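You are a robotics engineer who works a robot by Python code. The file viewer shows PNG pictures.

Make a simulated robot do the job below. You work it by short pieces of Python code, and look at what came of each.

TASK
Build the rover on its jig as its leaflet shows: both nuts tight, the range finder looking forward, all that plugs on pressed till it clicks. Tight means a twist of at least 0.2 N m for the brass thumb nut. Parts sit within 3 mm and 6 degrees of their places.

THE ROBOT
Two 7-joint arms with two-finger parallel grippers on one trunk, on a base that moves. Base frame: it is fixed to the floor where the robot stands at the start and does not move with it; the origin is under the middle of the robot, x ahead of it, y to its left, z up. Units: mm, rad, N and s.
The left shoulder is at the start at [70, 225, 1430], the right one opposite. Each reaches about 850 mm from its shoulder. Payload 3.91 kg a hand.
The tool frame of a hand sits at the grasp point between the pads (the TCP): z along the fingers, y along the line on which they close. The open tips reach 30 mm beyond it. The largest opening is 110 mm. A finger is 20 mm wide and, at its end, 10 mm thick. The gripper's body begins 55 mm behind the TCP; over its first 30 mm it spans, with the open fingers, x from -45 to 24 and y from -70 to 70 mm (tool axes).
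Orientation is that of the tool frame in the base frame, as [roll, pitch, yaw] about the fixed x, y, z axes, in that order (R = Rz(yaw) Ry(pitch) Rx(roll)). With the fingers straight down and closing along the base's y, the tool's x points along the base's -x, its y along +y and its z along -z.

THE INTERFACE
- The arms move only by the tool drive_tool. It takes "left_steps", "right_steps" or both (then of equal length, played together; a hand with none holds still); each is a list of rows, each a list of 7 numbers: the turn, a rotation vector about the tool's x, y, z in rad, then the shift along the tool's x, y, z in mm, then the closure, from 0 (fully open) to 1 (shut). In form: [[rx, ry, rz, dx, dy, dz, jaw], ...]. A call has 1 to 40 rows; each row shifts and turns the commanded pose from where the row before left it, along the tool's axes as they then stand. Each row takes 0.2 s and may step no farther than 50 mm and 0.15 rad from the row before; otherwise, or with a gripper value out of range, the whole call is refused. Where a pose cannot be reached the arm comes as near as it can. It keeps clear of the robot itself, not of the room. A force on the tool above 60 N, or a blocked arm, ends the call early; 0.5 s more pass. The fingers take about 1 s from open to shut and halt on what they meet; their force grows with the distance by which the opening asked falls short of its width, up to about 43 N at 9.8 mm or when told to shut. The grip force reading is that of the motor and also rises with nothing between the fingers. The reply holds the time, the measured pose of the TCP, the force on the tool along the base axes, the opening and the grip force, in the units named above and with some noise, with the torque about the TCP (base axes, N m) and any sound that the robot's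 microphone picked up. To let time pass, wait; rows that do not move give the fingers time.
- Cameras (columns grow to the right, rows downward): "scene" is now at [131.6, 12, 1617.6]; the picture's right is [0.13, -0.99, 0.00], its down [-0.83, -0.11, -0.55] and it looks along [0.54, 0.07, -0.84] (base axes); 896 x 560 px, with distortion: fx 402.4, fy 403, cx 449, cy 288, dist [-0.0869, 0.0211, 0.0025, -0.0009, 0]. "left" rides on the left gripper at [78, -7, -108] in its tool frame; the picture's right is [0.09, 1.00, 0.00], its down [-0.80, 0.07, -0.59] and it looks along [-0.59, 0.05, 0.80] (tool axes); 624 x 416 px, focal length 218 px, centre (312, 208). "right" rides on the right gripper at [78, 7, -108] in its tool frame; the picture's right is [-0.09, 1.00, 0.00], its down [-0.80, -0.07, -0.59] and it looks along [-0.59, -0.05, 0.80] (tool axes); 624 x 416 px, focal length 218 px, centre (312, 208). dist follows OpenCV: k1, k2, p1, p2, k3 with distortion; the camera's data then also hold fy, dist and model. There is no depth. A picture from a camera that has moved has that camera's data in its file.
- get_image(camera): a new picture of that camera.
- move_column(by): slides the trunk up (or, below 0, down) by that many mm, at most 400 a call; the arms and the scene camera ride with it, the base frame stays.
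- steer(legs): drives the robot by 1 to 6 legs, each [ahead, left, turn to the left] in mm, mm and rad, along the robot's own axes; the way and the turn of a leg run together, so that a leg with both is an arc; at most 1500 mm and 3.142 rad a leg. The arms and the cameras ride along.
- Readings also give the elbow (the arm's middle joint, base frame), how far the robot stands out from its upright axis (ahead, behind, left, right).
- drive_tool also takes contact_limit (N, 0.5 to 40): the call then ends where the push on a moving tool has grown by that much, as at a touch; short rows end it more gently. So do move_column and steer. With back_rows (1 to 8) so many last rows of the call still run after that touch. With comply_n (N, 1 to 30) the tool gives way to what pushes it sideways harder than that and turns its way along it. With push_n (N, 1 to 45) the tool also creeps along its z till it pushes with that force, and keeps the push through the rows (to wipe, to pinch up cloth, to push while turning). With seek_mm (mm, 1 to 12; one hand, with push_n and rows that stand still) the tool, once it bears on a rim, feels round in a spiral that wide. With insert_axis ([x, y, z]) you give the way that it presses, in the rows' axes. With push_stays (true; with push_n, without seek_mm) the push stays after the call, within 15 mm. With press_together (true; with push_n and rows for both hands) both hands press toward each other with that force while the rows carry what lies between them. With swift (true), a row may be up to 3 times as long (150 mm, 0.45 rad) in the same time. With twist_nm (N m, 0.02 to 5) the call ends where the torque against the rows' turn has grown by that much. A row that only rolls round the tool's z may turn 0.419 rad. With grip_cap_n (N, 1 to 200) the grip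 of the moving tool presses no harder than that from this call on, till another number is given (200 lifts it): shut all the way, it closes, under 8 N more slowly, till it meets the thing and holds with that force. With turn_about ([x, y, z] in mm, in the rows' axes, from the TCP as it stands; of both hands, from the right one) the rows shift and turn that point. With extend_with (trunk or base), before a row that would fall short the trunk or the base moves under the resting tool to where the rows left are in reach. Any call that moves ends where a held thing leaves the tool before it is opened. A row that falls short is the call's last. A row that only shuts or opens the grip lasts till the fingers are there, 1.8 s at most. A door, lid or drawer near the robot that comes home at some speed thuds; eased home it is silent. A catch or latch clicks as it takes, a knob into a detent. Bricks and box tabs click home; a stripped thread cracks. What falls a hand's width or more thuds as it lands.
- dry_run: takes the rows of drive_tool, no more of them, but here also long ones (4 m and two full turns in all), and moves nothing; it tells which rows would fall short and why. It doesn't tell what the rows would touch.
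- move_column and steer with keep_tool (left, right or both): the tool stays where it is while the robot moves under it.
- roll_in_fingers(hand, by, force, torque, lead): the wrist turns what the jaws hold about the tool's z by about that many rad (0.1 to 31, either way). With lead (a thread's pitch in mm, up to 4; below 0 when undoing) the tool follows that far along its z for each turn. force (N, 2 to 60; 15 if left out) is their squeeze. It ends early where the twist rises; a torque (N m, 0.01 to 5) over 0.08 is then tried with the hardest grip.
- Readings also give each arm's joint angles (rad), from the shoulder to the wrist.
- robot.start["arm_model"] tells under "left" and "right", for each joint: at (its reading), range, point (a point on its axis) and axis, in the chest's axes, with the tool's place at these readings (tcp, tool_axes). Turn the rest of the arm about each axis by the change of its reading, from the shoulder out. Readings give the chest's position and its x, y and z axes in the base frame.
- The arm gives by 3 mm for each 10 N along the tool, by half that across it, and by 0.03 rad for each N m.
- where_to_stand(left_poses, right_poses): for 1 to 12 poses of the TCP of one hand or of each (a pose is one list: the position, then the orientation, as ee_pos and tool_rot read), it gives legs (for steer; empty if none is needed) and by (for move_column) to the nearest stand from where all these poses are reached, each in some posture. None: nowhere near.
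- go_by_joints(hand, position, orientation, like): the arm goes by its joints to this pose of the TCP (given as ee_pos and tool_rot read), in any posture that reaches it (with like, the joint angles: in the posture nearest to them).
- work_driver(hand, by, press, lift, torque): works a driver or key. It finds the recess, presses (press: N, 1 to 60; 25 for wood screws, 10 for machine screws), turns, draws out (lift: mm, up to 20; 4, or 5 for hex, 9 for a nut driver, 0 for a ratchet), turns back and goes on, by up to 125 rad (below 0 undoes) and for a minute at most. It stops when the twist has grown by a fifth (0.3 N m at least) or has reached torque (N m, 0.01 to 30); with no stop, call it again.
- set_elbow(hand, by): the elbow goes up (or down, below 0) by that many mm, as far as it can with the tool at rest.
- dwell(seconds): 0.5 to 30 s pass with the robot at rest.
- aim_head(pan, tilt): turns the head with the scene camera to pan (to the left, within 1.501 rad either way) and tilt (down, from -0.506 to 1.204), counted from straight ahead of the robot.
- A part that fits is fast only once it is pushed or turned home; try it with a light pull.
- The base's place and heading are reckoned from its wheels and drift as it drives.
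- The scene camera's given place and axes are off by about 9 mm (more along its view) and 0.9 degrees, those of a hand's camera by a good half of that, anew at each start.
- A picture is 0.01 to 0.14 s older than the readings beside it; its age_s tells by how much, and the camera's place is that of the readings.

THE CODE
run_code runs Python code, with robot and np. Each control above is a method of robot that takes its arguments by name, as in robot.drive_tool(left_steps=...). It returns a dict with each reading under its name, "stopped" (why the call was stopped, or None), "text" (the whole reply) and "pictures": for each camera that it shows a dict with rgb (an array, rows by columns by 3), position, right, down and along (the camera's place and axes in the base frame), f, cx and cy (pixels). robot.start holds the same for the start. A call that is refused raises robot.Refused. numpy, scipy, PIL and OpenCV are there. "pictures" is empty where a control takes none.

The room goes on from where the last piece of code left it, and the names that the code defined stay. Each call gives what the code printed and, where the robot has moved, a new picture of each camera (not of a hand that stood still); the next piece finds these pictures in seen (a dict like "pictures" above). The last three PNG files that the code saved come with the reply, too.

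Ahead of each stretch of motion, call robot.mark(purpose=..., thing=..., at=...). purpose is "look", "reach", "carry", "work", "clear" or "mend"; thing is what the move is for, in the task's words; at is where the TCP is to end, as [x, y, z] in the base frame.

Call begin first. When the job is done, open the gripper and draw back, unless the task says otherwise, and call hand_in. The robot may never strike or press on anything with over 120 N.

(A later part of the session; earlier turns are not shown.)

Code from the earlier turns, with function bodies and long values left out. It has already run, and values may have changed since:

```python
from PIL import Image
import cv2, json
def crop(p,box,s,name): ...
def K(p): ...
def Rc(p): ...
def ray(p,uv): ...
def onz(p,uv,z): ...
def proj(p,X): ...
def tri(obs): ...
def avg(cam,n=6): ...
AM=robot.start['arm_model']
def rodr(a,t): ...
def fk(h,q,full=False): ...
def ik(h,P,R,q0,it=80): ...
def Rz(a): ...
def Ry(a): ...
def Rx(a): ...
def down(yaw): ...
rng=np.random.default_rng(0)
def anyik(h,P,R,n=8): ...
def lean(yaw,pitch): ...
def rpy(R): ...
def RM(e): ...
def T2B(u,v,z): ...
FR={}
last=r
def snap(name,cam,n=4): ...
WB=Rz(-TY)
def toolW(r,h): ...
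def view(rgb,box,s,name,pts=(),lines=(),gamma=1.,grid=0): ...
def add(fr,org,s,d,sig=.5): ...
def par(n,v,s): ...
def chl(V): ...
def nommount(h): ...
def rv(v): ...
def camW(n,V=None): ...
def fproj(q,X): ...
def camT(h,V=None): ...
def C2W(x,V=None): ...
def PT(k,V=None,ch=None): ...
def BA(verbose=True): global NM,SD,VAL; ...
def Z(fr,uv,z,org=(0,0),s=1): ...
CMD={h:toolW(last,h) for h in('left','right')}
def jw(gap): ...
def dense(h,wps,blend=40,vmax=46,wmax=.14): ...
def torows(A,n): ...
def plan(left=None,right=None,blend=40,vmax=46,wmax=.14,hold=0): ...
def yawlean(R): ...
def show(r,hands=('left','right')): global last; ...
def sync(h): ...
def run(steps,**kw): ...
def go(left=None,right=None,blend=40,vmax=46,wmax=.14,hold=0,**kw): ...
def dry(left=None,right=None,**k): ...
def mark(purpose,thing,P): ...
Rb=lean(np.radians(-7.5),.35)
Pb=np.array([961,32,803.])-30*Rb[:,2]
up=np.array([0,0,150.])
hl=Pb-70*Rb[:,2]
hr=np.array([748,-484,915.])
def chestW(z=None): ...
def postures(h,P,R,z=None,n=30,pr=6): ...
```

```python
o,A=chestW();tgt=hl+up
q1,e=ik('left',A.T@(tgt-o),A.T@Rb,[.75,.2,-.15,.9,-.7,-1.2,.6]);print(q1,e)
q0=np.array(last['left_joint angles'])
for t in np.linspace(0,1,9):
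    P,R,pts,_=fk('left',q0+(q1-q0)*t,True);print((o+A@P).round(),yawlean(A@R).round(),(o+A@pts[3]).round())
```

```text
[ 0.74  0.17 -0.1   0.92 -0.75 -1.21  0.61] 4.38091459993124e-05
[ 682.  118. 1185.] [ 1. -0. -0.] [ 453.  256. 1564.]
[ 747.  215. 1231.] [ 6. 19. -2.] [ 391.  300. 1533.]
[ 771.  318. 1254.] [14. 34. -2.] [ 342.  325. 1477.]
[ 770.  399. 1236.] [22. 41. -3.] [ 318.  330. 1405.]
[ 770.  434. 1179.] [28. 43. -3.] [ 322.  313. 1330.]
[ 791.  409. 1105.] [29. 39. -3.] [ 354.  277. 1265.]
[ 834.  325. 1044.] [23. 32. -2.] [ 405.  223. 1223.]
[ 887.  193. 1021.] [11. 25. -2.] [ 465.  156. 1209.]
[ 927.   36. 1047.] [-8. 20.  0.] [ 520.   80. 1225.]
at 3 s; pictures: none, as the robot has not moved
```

```python
mark('reach','motor',[715,-484,1050])
go(right=[([715,-484,1050],lean(0,.42),50)])
def joints(h,P,R,like=None):
    kw={} if like is None else dict(like=[float(x) for x in like])
    r=robot.go_by_joints(hand=h,position=(WB.T@np.array(P,float)).tolist(),orientation=rpy(WB.T@R).tolist(),**kw)
    CMD[h]=(np.array(P,float),R);show(r,[h]);return r
mark('reach','battery',Pb)
try: r=joints('left',tgt,Rb,q1);print(r['text'][:300])
except robot.Refused as e: print(e)
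```

```text
t 3.9 stopped: stopped in row 2 (right hand): the arm was blocked (arm near the robot's body); the commanded pose is now the measured one chest z 1430.2 {'right hand out of reach, approached as far as the arm can': "row 2 (row 2: the arm would meet the robot's body; short by 46.0 mm and 0.087 rad)", "right joints allow a turn about the tool's z of": [2.967, 0.0], 'stops so far': 1, 'stopped in row 2 (right hand)': "the arm was blocked (arm near the robot's body); the commanded pose is now the measured one"}
  right P [ 602.39 -293.5  1053.3 ] ypr [ 0.52  0.06 -0.21] dCmd [-112.61  190.5     3.3 ] F [-0.17  1.02 -0.1 ] T [ 0.01  0.01 -0.03] gap 91.8 grip 0.1 q [-0.19 -0.13 -0.22  2.09 -0.45 -1.96  0.61]
t 9.2 stopped: None chest z 1429.9 {'stops so far': 1}
  left P [ 927.27   35.28 1046.6 ] ypr [-7.5  20.    0.09] dCmd [ 0.27 -1.19 -0.34] F [-0.5   0.08 -0.1 ] T [-0.    0.02 -0.02] gap 110.1 grip 0.1 q [ 0.73  0.16 -0.09  0.95 -0.75 -1.23  0.62]
t: 9.2
left_ee_pos: [860.5, 347.3, 1046.6]
left_tool_rot: [3.14, 0.349, -2.927]
left_wrist_force: [-0.5, -0.1, -0.1]
left_ft_torque: [-0.01, 0.02, -0.02]
left_finger_gap: 110.1
left_grasp_force: 0.1
left_joint angles: [0.726, 0.164, -0.089, 0.951, -0.752, -1.229, 0.616]
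left_elbow: [457.4, 249.5, 12
at 9 s; pictures: scene, right, left
```

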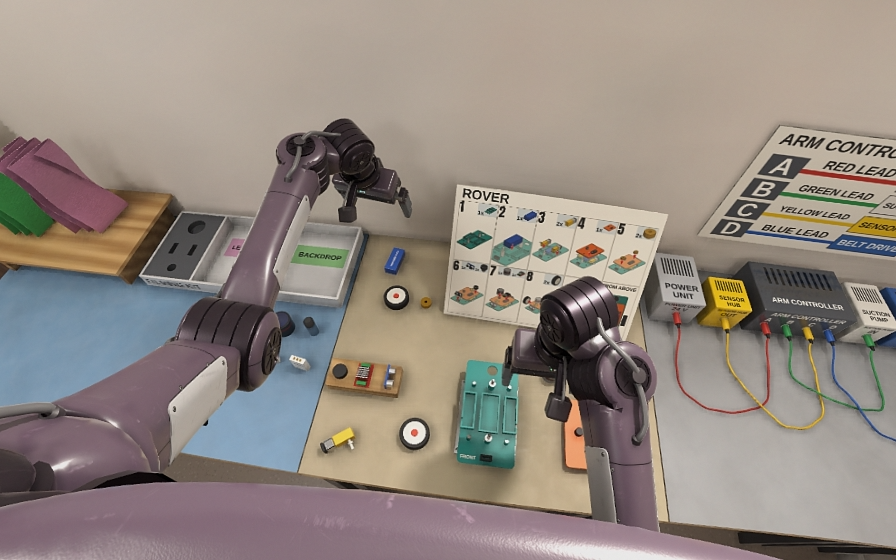

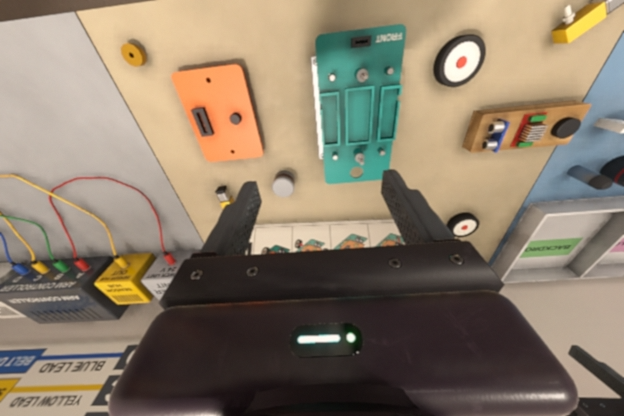

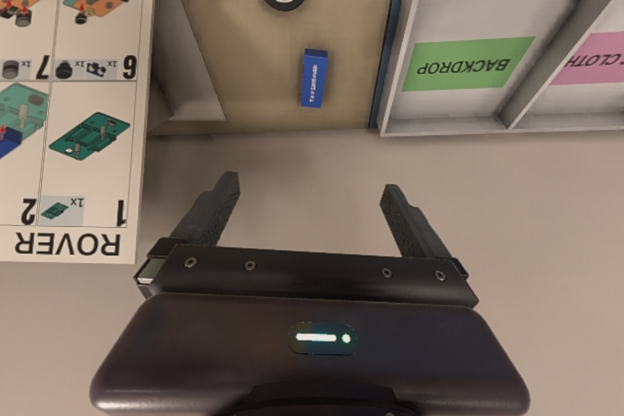

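```python
def go(left=None,right=None,blend=40,vmax=46,wmax=.14,hold=0,check=True,**kw):
    s=plan(left,right,blend,vmax,wmax,hold)
    if check:
        t=robot.dry_run(**s)['text']
        if 'every row is in reach' not in t: raise RuntimeError(t)
    return run(s,**kw)
L2=snap('L2','left')
mark('reach','motor',[715,-484,1050])
r=go(right=[([635,-305,1045],lean(0,.25),80),([715,-484,1050],lean(0,.42),50)])
```

```text
t 11.9 stopped: None chest z 1430.8 {"right joints allow a turn about the tool's z of": [4.538, -4.014], 'stops so far': 1}
  right P [ 714.97 -485.91 1049.9 ] ypr [-0.06 24.18  0.03] dCmd [-0.03 -1.91 -0.1 ] F [-0.07 -0.19 -0.2 ] T [0.   0.   0.04] gap 50.4 grip 0.1 q [-0.05 -0.16  0.41  1.99 -0.6  -1.48  0.17]
at 12 s; pictures: scene, right
```

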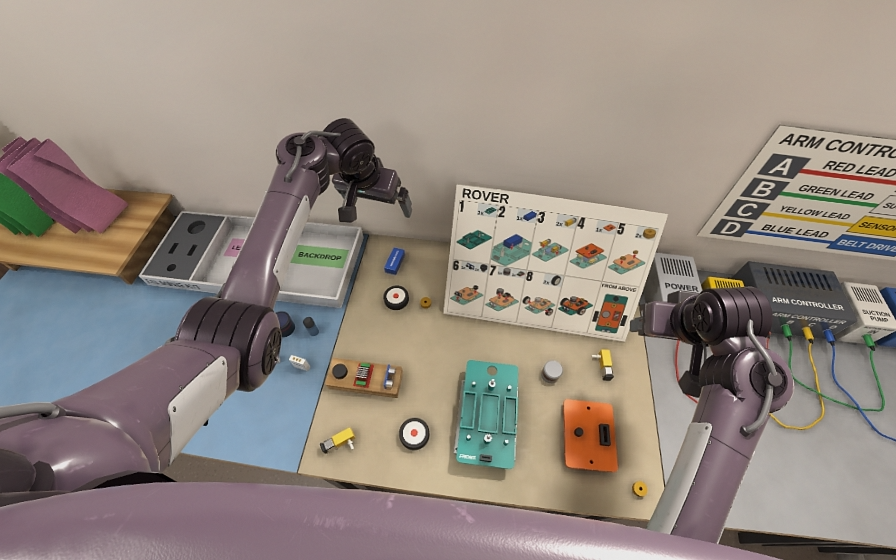

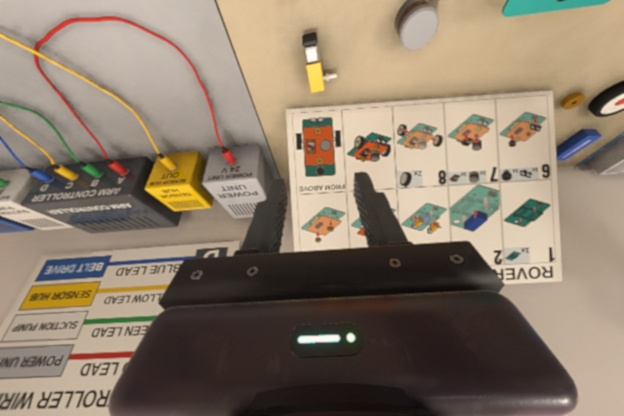

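```python
S2=snap('S2','scene');R2=snap('R2','right')
def column(by,keep=None):
    z0=last['chest position'][2]
    r=robot.move_column(by=float(by),**({'keep_tool':keep} if keep else {}))
    for h in('left','right'):
        if keep not in(h,'both'): CMD[h]=(CMD[h][0]+[0,0,by],CMD[h][1])
    show(r);return r
mark('reach','battery',Pb)
column(-150)
S3=snap('S3','scene');R3=snap('R3','right');L3=snap('L3','left')
view(L3['rgb'],(220,80,400,220),7,'a.png',gamma=.7)
view(S3['rgb'],(445,200,725,410),5,'b.png')
view(R3['rgb'],(240,0,624,260),3.6,'c.png')
```

```text
t 14.3 stopped: None chest z 1280.7 {'stops so far': 1}
  left P [927.75  36.6  897.  ] ypr [-7.45 20.11  0.02] dCmd [0.74 0.13 0.06] F [0.  0.  0.3] T [ 0.02  0.02 -0.01] gap 110.1 grip 0.0 q [ 0.73  0.16 -0.08  0.95 -0.75 -1.23  0.61]
  right P [ 713.59 -485.31  900.5 ] ypr [-0.06 24.18  0.15] dCmd [-1.41 -1.31  0.5 ] F [ 0.25 -0.2  -0.3 ] T [0.04 0.01 0.02] gap 50.4 grip 0.1 q [-0.04 -0.16  0.41  1.99 -0.63 -1.48  0.2 ]
at 14 s; pictures: scene, right, left, a.png, b.png, c.png
```

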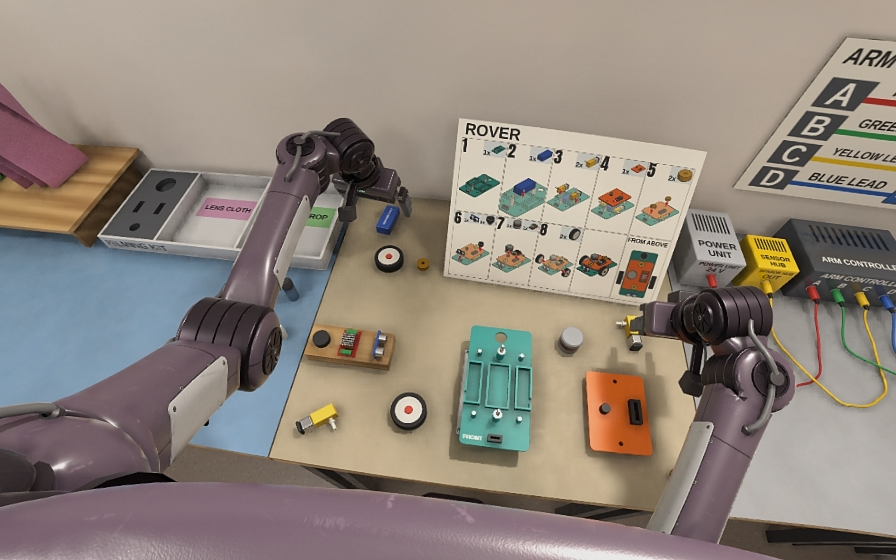

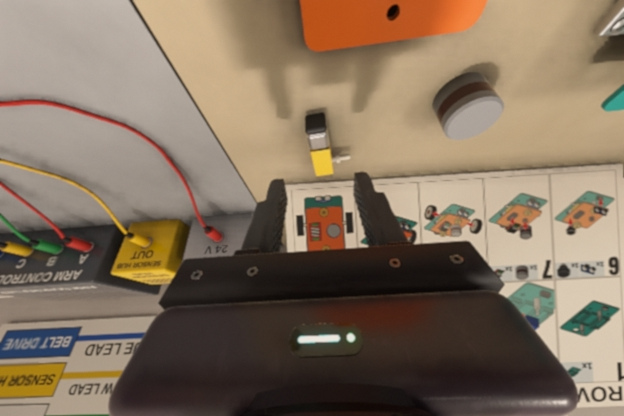

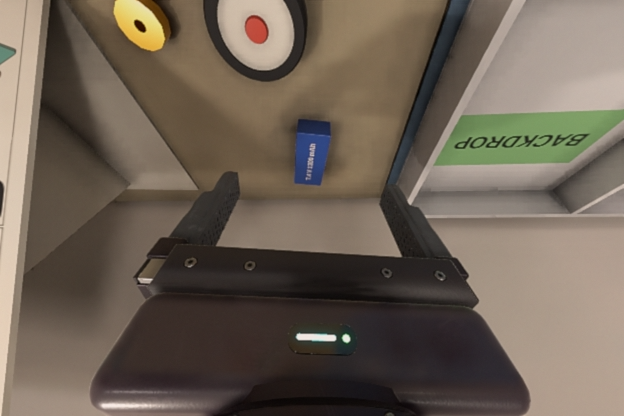

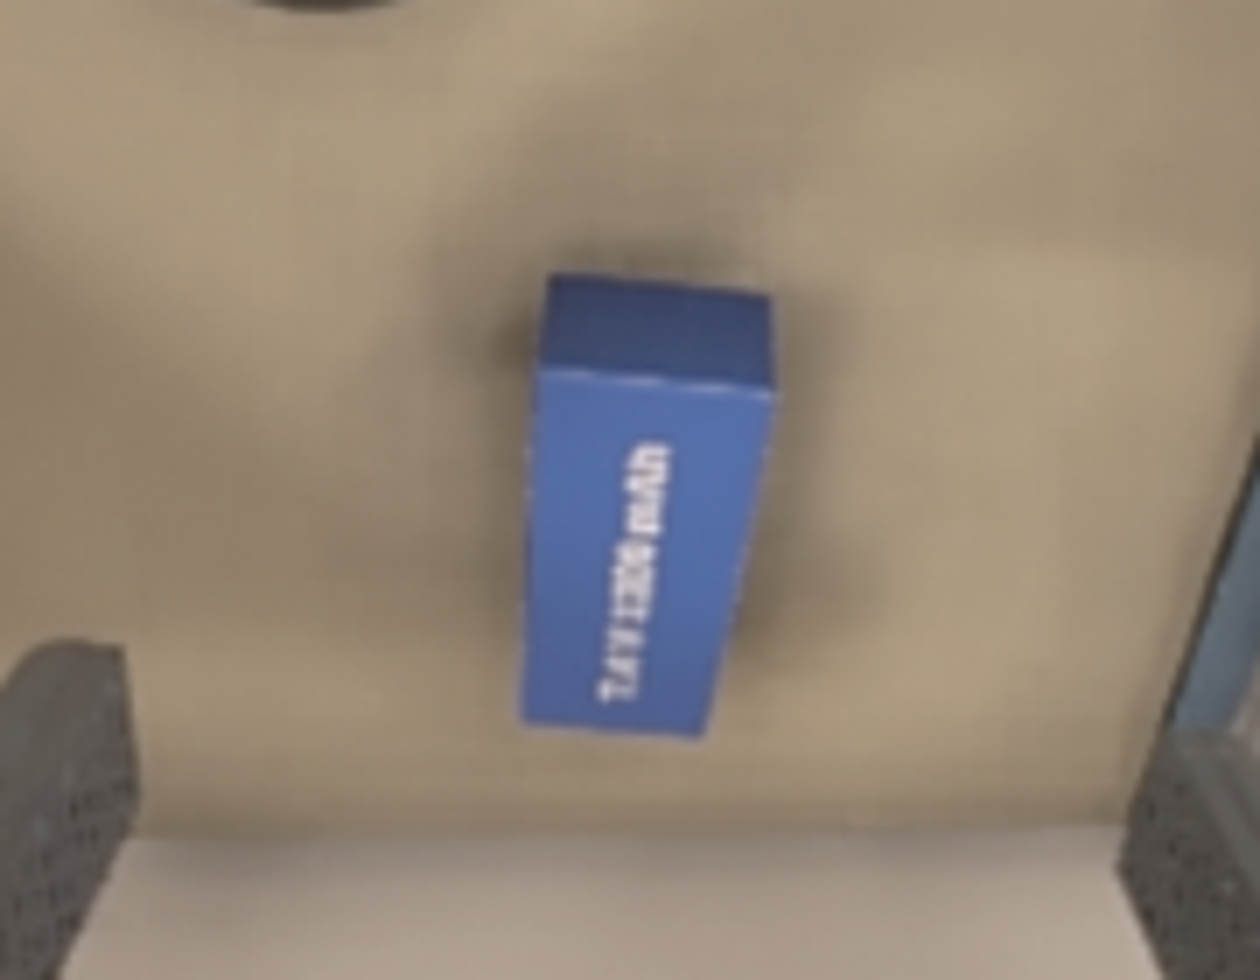

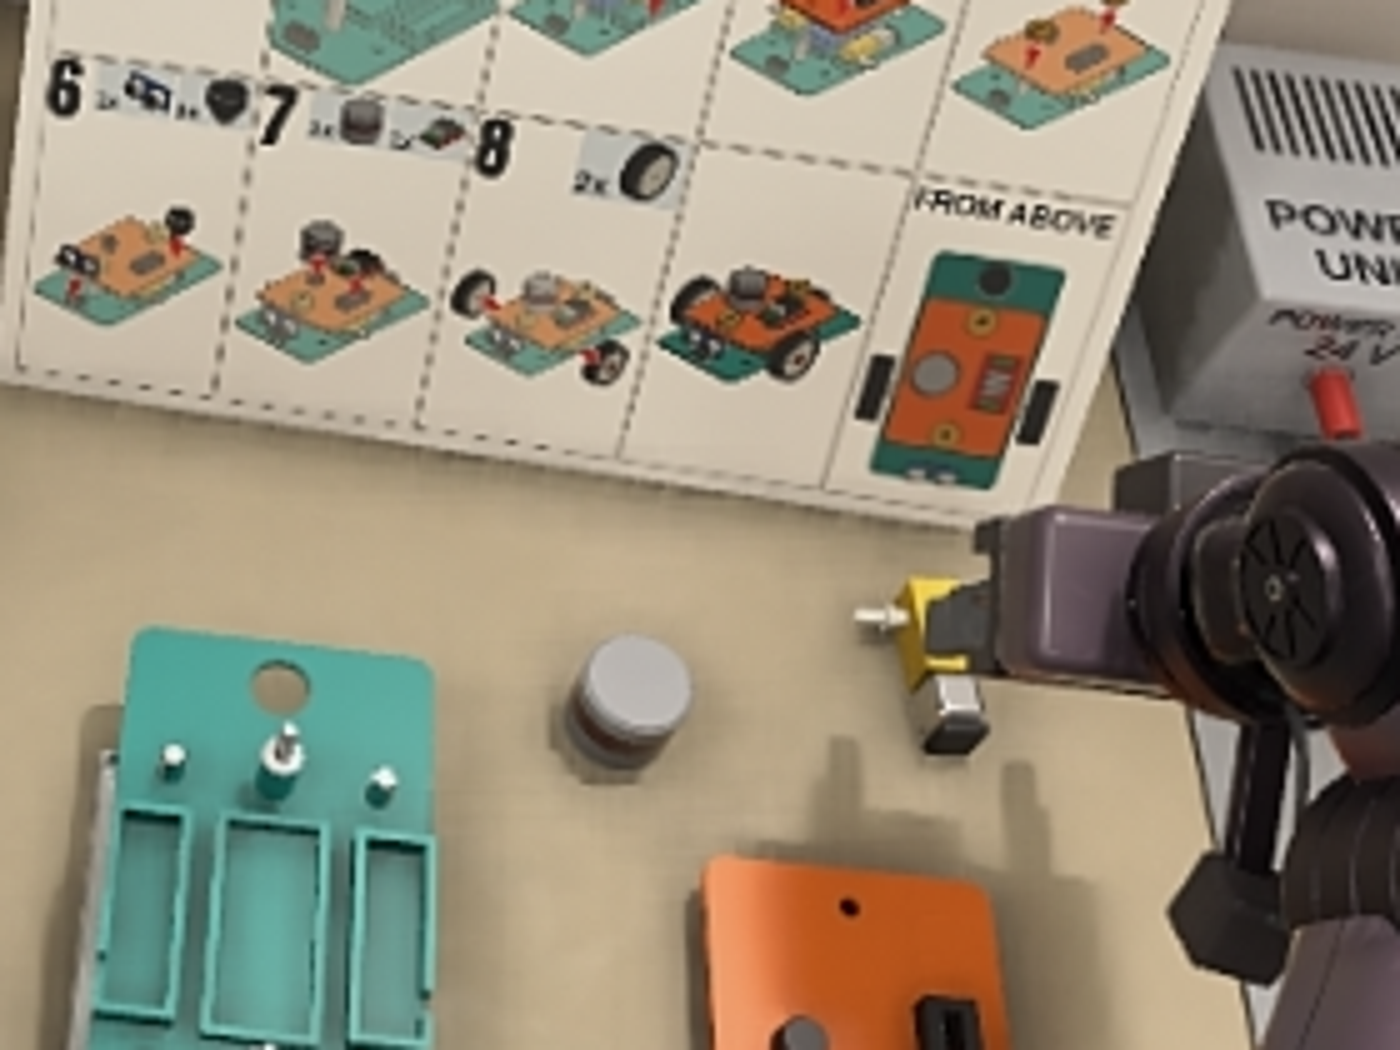

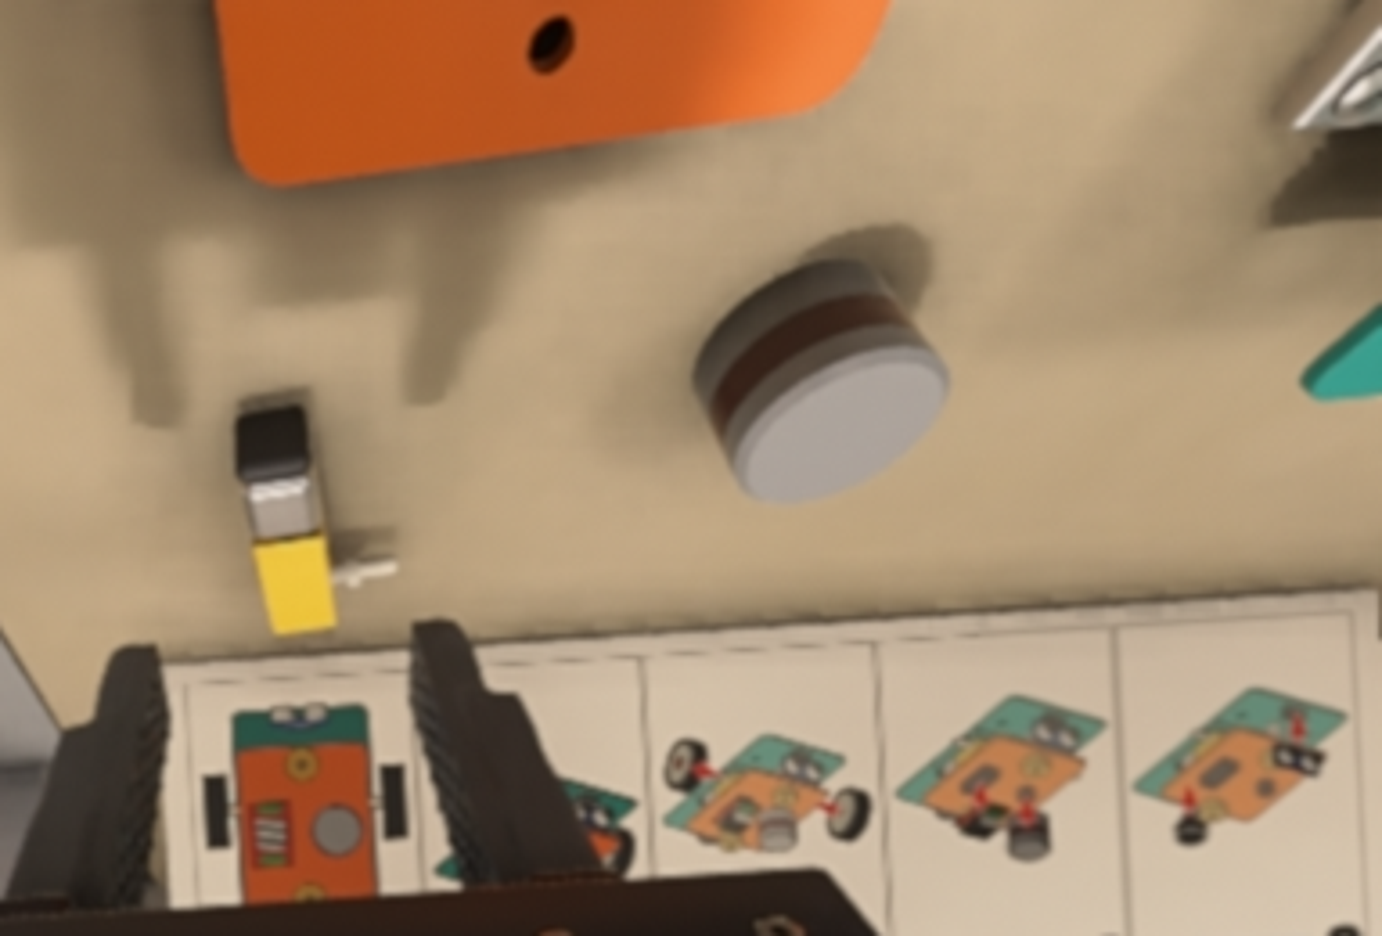

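```python
def sheet(items,name,cols=None):
    ims=[view(FR[f][1]['rgb'],box,s,None,**(k[0] if k else {})) for f,box,s,*k in items]
    cols=cols or len(ims);w=max(i.width for i in ims);h=max(i.height for i in ims);rows=-(-len(ims)//cols)
    o=Image.new('RGB',(w*cols,h*rows))
    for i,im in enumerate(ims): o.paste(im,(i%cols*w,i//cols*h))
    o.save(name)
sheet([('L2',(280,40,350,115),8,dict(gamma=.7)),('S3',(365,200,440,280),8)],'a.png')
view(S3['rgb'],(380,320,660,465),5,'b.png')
view(R2['rgb'],(275,0,624,180),4,'c.png')
```

```text
at 14 s; pictures: a.png, b.png, c.png
```

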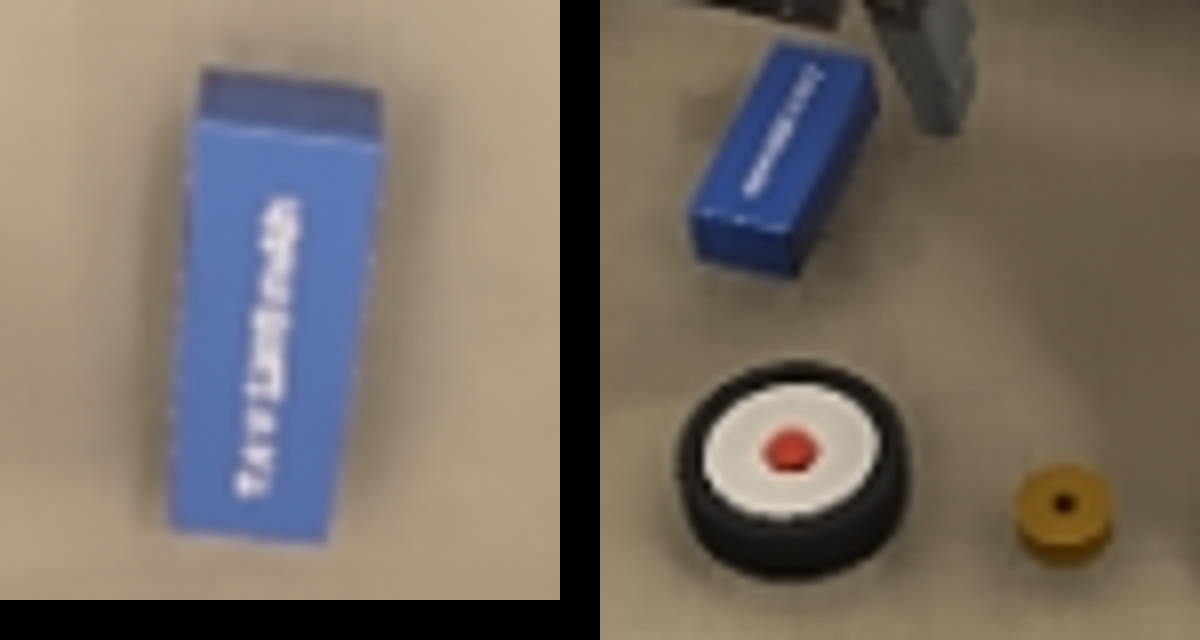

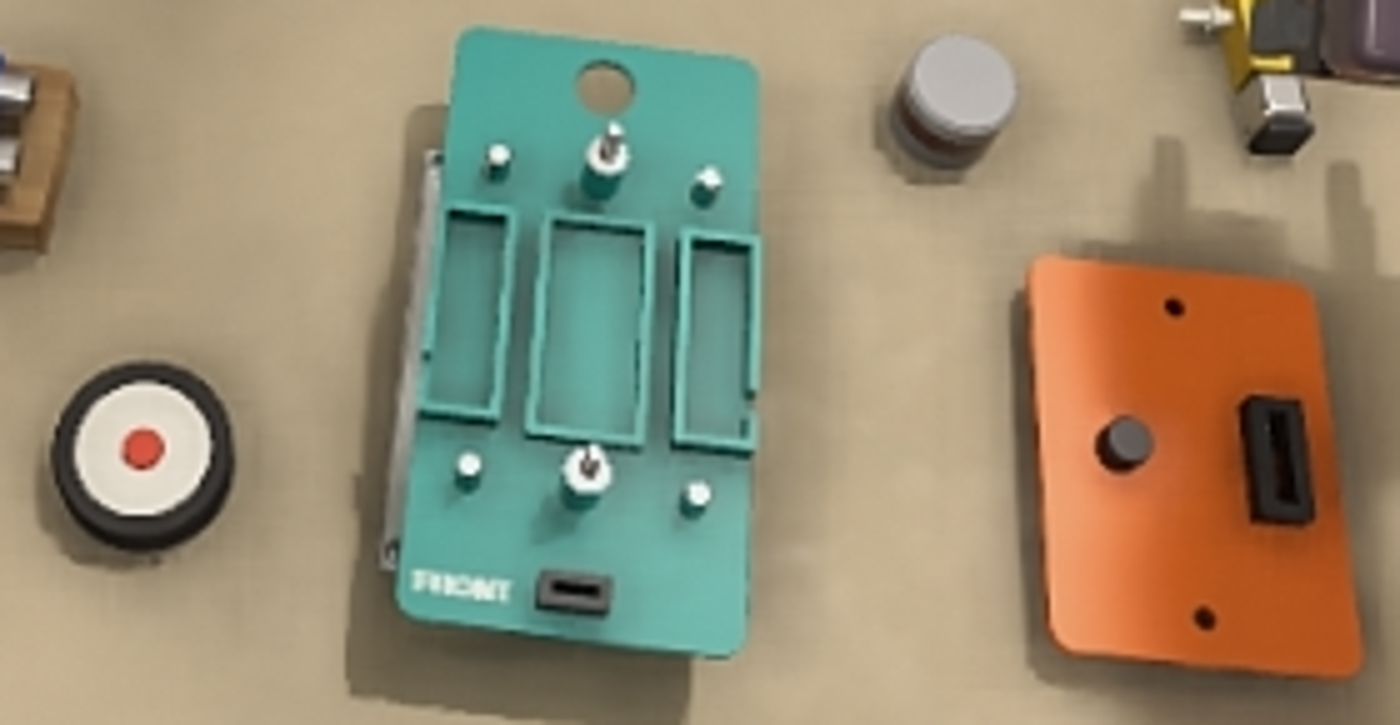

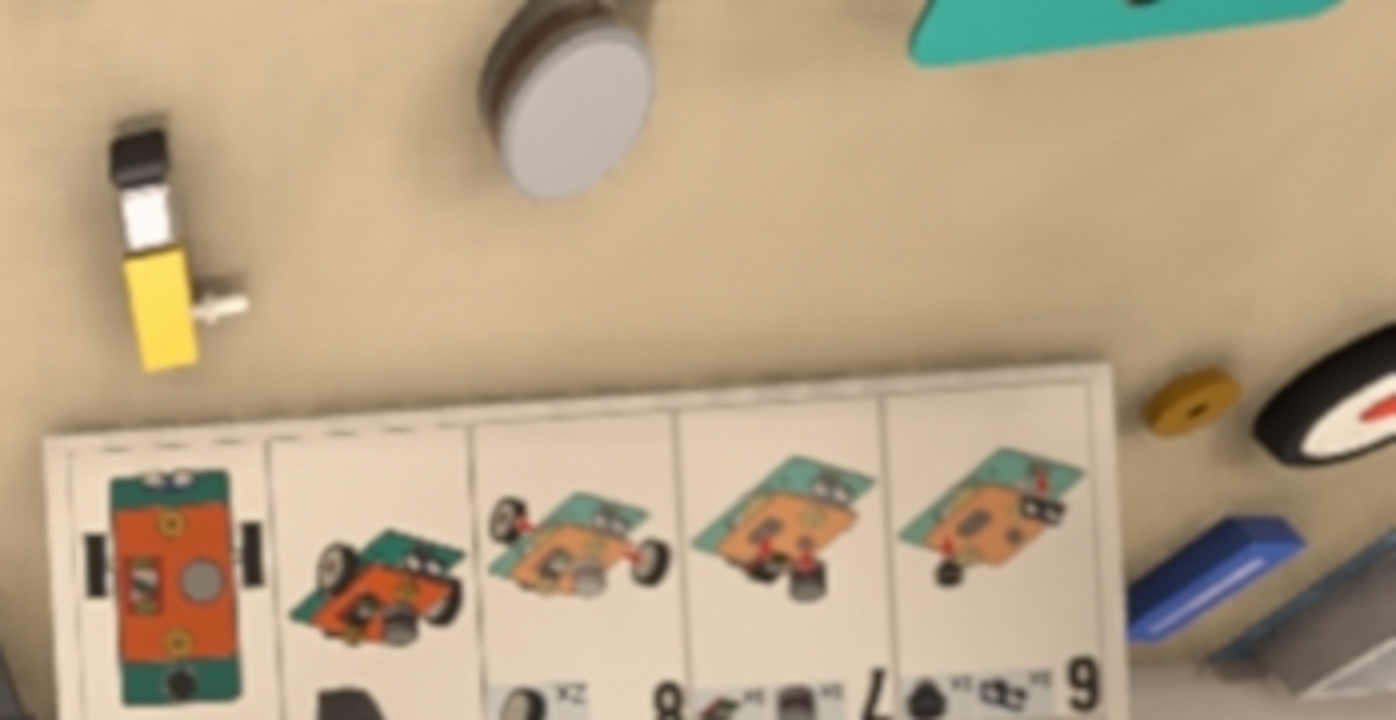

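```python
from scipy import ndimage as ndi
def blob(fr,uv,rad=10,thr=None):
    im=FR[fr][1]['rgb'].astype(float);x,y=int(uv[0]),int(uv[1]);x0,y0=max(x-rad,0),max(y-rad,0)
    a=im[y0:y+rad+1,x0:x+rad+1];a=cv2.resize(a,None,fx=4,fy=4,interpolation=cv2.INTER_CUBIC);c=im[y,x]
    d=np.linalg.norm(a-c,axis=2);b=np.r_[d[0],d[-1],d[:,0],d[:,-1]];t=thr or np.median(b)/2
    l,_=ndi.label(d<t);m=l==l[(y-y0)*4+2,(x-x0)*4+2];yy,xx=np.nonzero(m)
    return np.array([x0+(xx.mean()+.5)/4,y0+(yy.mean()+.5)/4])
add('L3',(220,80),7,dict(BNRb=(549,273),BNLb=(772,296),BNR=(538,370),BNL=(777,392),BFR=(521,722),BFL=(705,738)),.4)
add('L3',(0,0),1,dict(nut1=blob('L3',(140,26),9),wheel2=blob('L3',(256,30),20)))
add('L2',(280,40),8,dict(BNRb=(203,67),BNLb=(381,89),BNR=(194,120),BNL=(384,143),BFR=(170,530),BFL=(329,545)),.4)
add('S3',(290,200),8,dict(BNR=(794,228),BNL=(690,213),BFL=(777,40),BFR=(870,55),BNRb=(798,277),BNLb=(697,262),wheel2=(791,450),nut1=(1064,503)))
add('S3',(380,320),5,dict(wheel1=(143,448),hole=(605,86),pRL=(498,155),pRR=(709,181),pFL=(468,465),pFR=(697,494),shF=(587,472),shR=(607,157),tipR=(614,130),sock=(574,588),lidar=(962,81),dkR=(1174,307),dkF=(1205,618),dkPeg=(1129,437),
 bRL=(546,212),bRR=(652,224),bFR=(640,443),bFL=(527,431),lRo=(443,200),lRi=(515,209),lFi=(496,416),lFo=(420,407),rRi=(682,232),rRo=(756,238),rFo=(751,447),rFi=(673,439)))
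add('R2',(275,0),4,dict(lidar=(576,116),nut1=(1197,410),m2a=(124,262),m2b=(185,254),m2c=(198,364),m2d=(145,372),g1=(265,442),g2=(469,426),g3=(674,412),g4=(880,397),lfR=(43,437),lfL=(1110,363)))
add('R3',(240,0),3.6,dict(lidar=(841,433),dkR=(551,45),m2a=(253,546),m2b=(327,539),m2c=(336,626),m2d=(274,634),g2=(640,657),g3=(875,643),g4=(1113,628)))
add('L1',(0,0),4,dict(g1=(223,564),g2=(374,583),g3=(527,600),g4=(673,616),lfR=(58,533),lfL=(834,626)))
BA()
```

```text
rms px 0.26 [('L0', 'lidar', [-0.1, 1.3])]
cu=603.1(0.6) cv=-235.2(0.5) cz=839.2(1.4) shx=52.2(0.3) shz=22.6(1.3) tipz=40.4(1.2) pFx=-52.2(0.4) pRx=52.3(0.4) py=35.1(0.2) pz=12.4(1.1) sockx=-84.3(0.5) sockz=7.3(1.5) holex=88.4(0.6) bF=-36.6(0.4) bR=36.7(0.4) by=17.3(0.2) bz=6.7(1.1) mF=-34.5(0.4) mR=34.9(0.4) mi=28.4(0.2) mo=51.5(0.2) mz=8.7(1.1) cyaw=0.0134(0.0021) gw=9.1(0.1) gz=30.1(0.6) gx=-0.0152(0.1995) sx=23.5(1.6) sz=-62.4(1.4) sy1=24.5(0.6) sy2=44.6(1.1) scene_t0=-0.0(2.2) scene_r0=0.0053(0.0028) scene_t1=0.7(2.4) scene_r1=0.0054(0.0026) scene_t2=1.5(1.3) scene_r2=-0.0071(0.0019) left_t0=-0.7(0.3) left_r0=-0.0012(0.0021) left_t1=-5.4(0.6) left_r1=0.0051(0.0016) left_t2=-8.3(0.6) left_r2=0.0029(0.0012) right_t0=-5.4(0.2) right_r0=-0.0017(0.0023) right_t1=-3.4(0.6) right_r1=-0.0023(0.0013) right_t2=-5.1(0.6) right_r2=0.0044(0.0012) st0x=2.5(1.0) st0y=-2.9(1.6) st0a=0.0063(0.0021)
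nut2 [ 507.21 -532.2   810.93] [0.86 1.88 2.37]
dkF [ 543.68 -439.47  815.18] [0.82 1.34 2.32]
dkR [ 647.45 -436.87  815.15] [0.67 0.46 1.19]
dkPeg [ 591.89 -410.16  836.37] [2.58 3.31 8.86]
lidar [ 716.77 -361.44  827.51] [0.69 0.52 0.95]
wheel1 [552.82 -95.99 813.12] [0.79 0.75 1.66]
caster [649.12  78.42 830.08] [0.85 0.74 1.46]
nut1 [851.6  -66.86 810.51] [0.64 0.58 1.01]
wheel2 [854.81   4.42 815.22] [0.78 0.55 1.74]
BNRb [926.27  21.2  797.23] [1.43 0.52 2.31]
BNLb [930.51  49.93 796.87] [1.57 0.51 2.5 ]
BNR [926.26  20.83 816.6 ] [1.4  0.51 2.09]
BNL [930.64  50.07 815.93] [1.49 0.49 2.18]
BFR [992.59  11.48 816.79] [1.86 0.6  2.03]
BFL [996.88  40.57 816.49] [1.89 0.55 2.01]
m2a [ 746.65 -492.14  817.2 ] [1.73 0.55 2.13]
m2b [ 746.06 -472.44  817.65] [1.71 0.54 2.1 ]
m2c [ 783.74 -469.86  817.26] [2.05 0.61 2.13]
m2d [ 784.17 -488.97  818.01] [2.06 0.6  2.14]
g1 [ 824.97 -443.38  808.71] [1.17 0.87 1.44]
g2 [ 826.54 -362.7   809.3 ] [1.07 0.68 1.12]
g3 [ 829.75 -281.41  808.92] [0.97 0.77 1.08]
g4 [ 832.08 -201.04  808.99] [0.93 0.87 1.09]
lfR [ 818.37 -532.82  800.95] [1.29 1.06 1.61]
lfL [ 832.18 -111.74  802.65] [1.   1.   1.37]
at 14 s; pictures: none, as the robot has not moved
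```

```python
def grip(h,gap,cap=None,rows=1):
    kw={} if cap is None else dict(grip_cap_n=cap)
    return run({h+'_steps':[[0.]*6+[jw(gap)]]*rows},**kw)
Rb=lean(np.radians(-8.2),.35);Pb=np.array([961.6,30.8,807.5])-30*Rb[:,2]
mark('reach','battery',Pb)
go(left=[(Pb,Rb,52)],vmax=20)
L4=snap('L4','left')
view(L4['rgb'],(220,120,400,260),7,'a.png',gamma=.7,pts=fproj(camW('L4'),[PT(k) for k in('BNRb','BNLb','BNR','BNL','BFR','BFL')]))
```

```text
t 16.2 stopped: None chest z 1280.6 {"left joints allow a turn about the tool's z of": [4.189, -4.538], 'stops so far': 1}
  left P [950.9   32.41 835.5 ] ypr [-8.08 19.82  0.15] dCmd [-0.52  0.14 -0.18] F [0.23 0.34 0.3 ] T [0.03 0.01 0.02] gap 51.8 grip 0.0 q [ 0.86  0.14 -0.23  0.57 -0.52 -0.98  0.45]
at 16 s; pictures: scene, left, a.png
```

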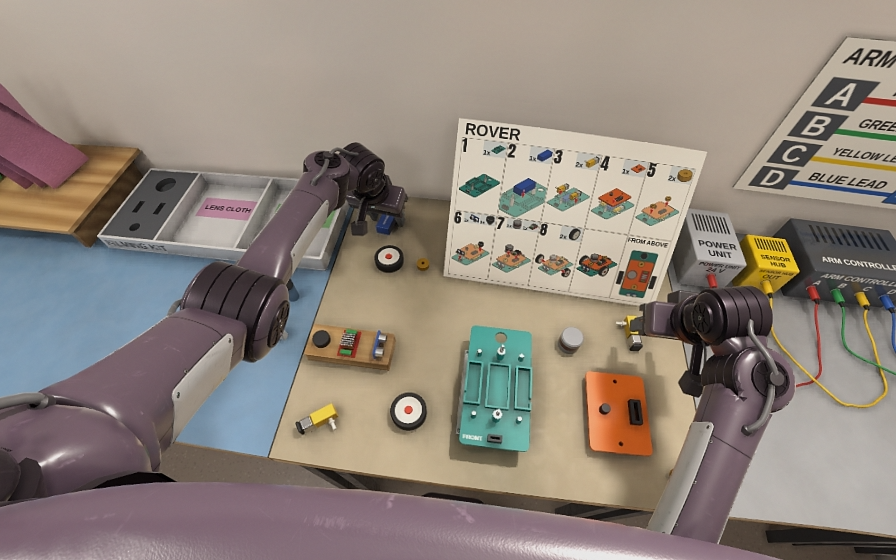

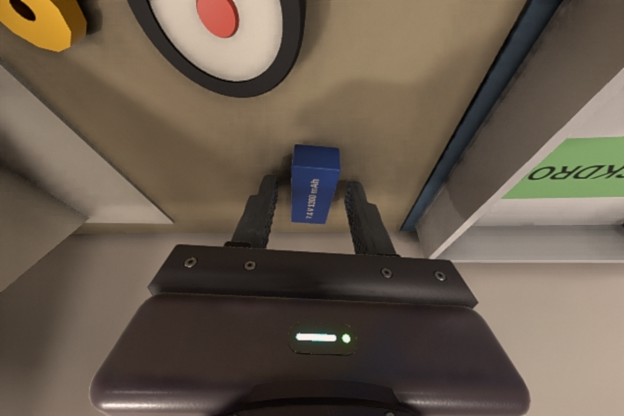

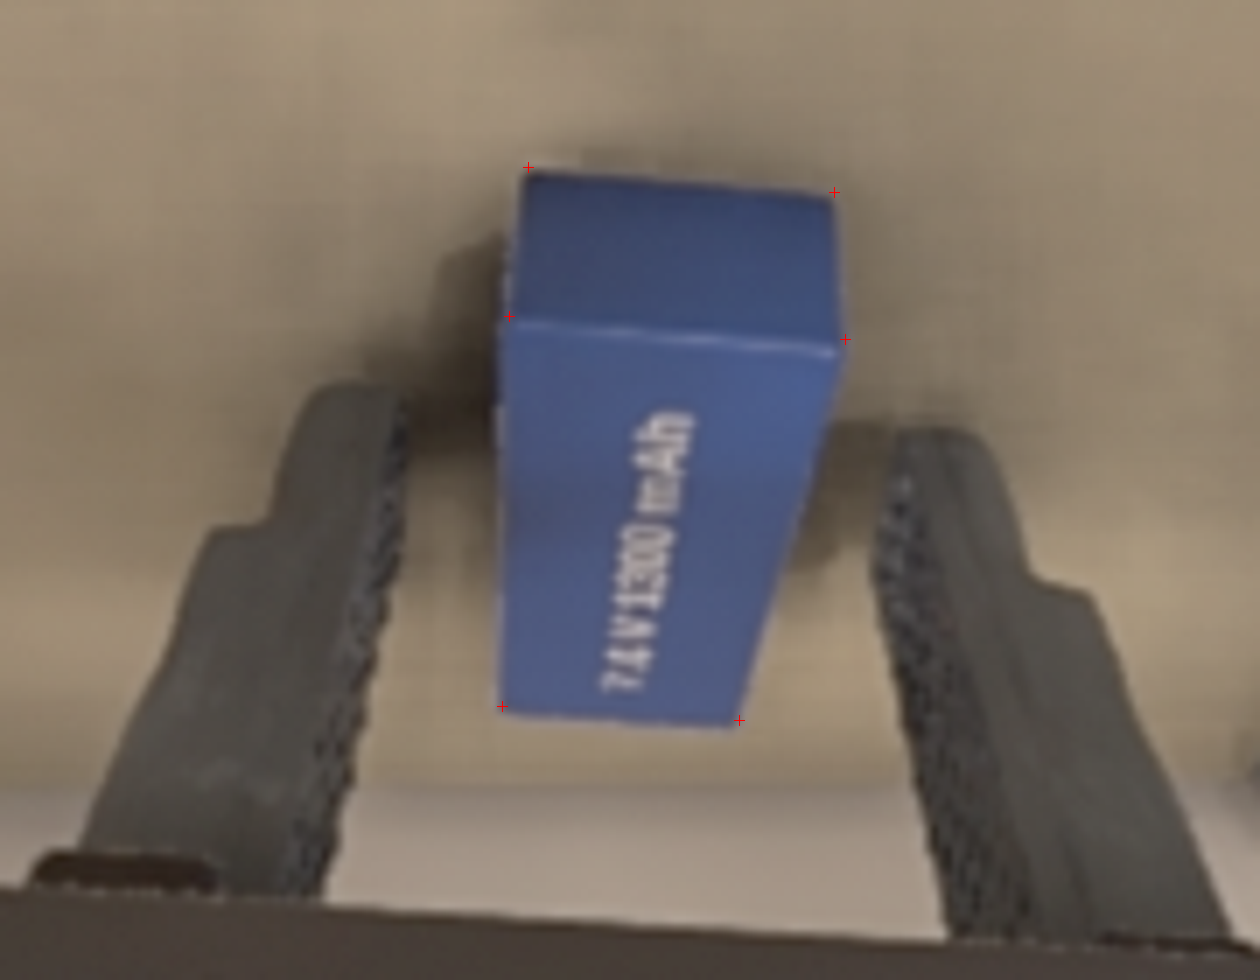

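```python
add('L4',(220,120),7,dict(BNRb=(525,171),BNLb=(834,198),BNR=(501,322),BNL=(846,352),BFR=(498,713),BFL=(739,728)),.4)
grip('left',0,25)
mark('carry','battery',[593,-235,880])
column(140)
L5=snap('L5','left')
view(L5['rgb'],(220,120,400,260),7,'a.png',gamma=.7)
```

```text
t 17.8 stopped: None chest z 1280.6 {'left_mean force': [-0.03, -0.04, 0.28], 'right_mean force': [0.02, -0.23, 0.03], "left joints allow a turn about the tool's z of": [4.189, -4.538], 'stops so far': 1}
  left P [951.47  31.35 835.8 ] ypr [-8.14 20.11  0.15] dCmd [ 0.05 -0.91  0.12] F [ 0.02 -0.54  1.3 ] T [ 0.01  0.02 -0.02] gap 29.2 grip 24.9 q [ 0.85  0.14 -0.23  0.59 -0.53 -0.98  0.45]
t 20.1 stopped: None chest z 1419.8 {'stops so far': 1}
  left P [951.04  30.45 975.2 ] ypr [-8.02 20.05  0.21] dCmd [-0.38 -1.82 -0.48] F [ 0.11 -0.89 -0.3 ] T [ 0.01 -0.01  0.02] gap 29.2 grip 24.2 q [ 0.85  0.14 -0.24  0.59 -0.53 -0.98  0.46]
  right P [ 715.3  -485.29 1039.8 ] ypr [-0.06 24.18  0.15] dCmd [ 0.3  -1.29 -0.2 ] F [-0.37  0.45  0.3 ] T [ 0.02 -0.02  0.01] gap 50.4 grip 0.1 q [-0.04 -0.16  0.41  1.99 -0.63 -1.48  0.2 ]
at 20 s; pictures: scene, right, left, a.png
```

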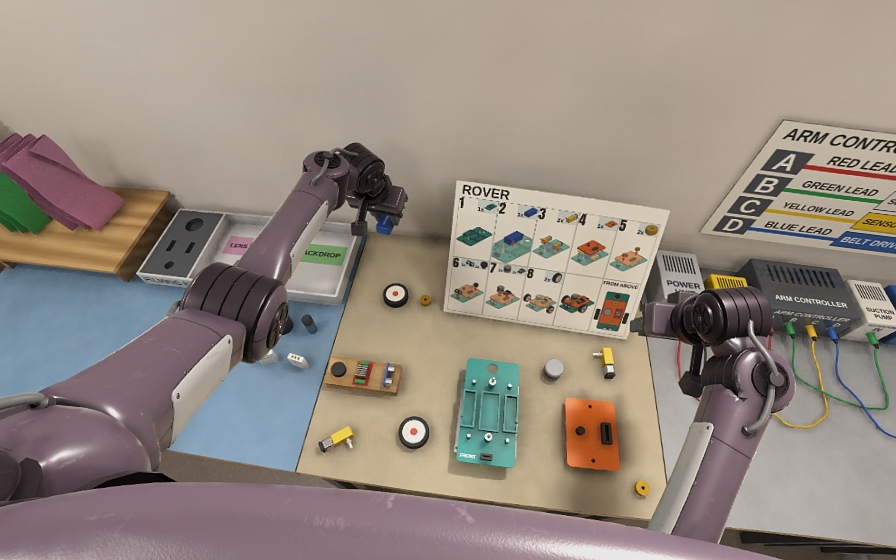

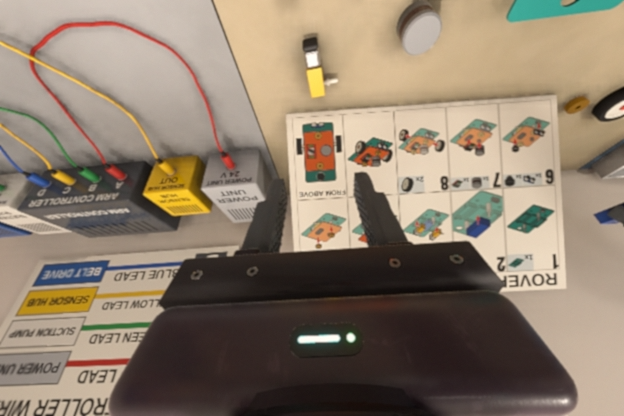

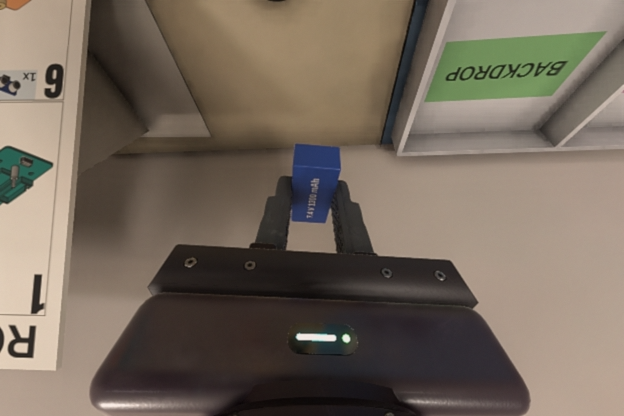

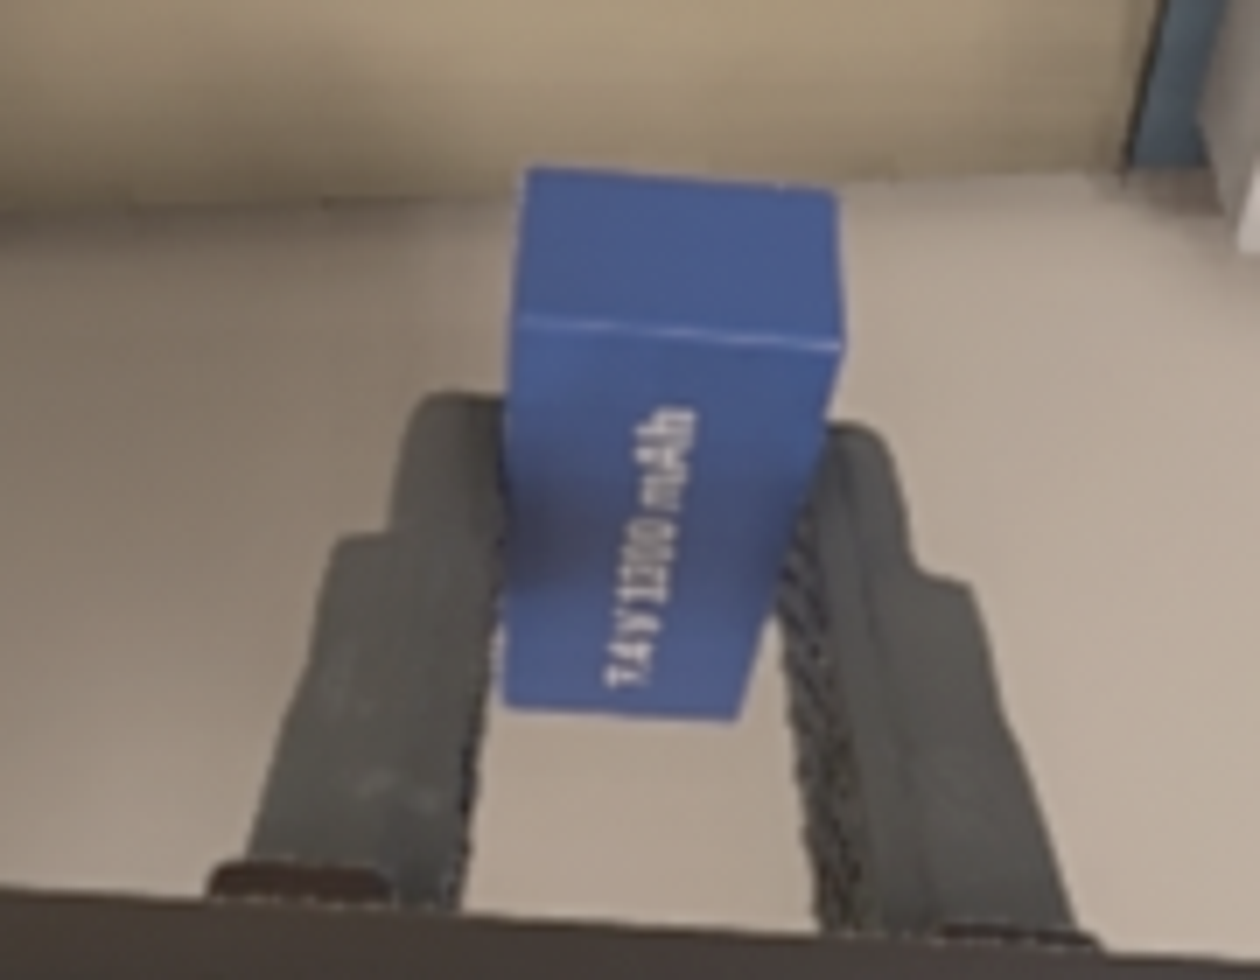

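```python
BA(False)
Rp=lean(VAL['cyaw'],.35);Pp=C2W([0,0,10.8])-30*Rp[:,2]
mark('carry','battery',Pp)
go(left=[([800,-20,972],lean(-.07,.35)),(Pp+[0,0,75],Rp),(Pp+[0,0,24],Rp)],blend=30)
L6=snap('L6','left')
def chpts(fr,keys=None):
    ch=chl(VAL);return fproj(camW(fr),[PT(k) for k in (keys or ch)])
view(L6['rgb'],(190,20,450,240),5,'a.png',gamma=.8,pts=chpts('L6'))
```

```text
rms px 0.26 [('L0', 'lidar', [-0.0, 1.3])]
t 23.1 stopped: None chest z 1420.1 {"left joints allow a turn about the tool's z of": [5.76, -2.967], 'stops so far': 1}
  left P [ 590.04 -236.87  901.9 ] ypr [ 0.52 20.11  0.09] dCmd [-2.76 -1.48 -0.45] F [ 0.19 -0.07 -1.4 ] T [-0.03 -0.02  0.02] gap 29.2 grip 24.6 q [ 0.28  0.27 -1.26  1.63 -0.07 -1.35  1.34]
at 23 s; pictures: scene, left, a.png
```

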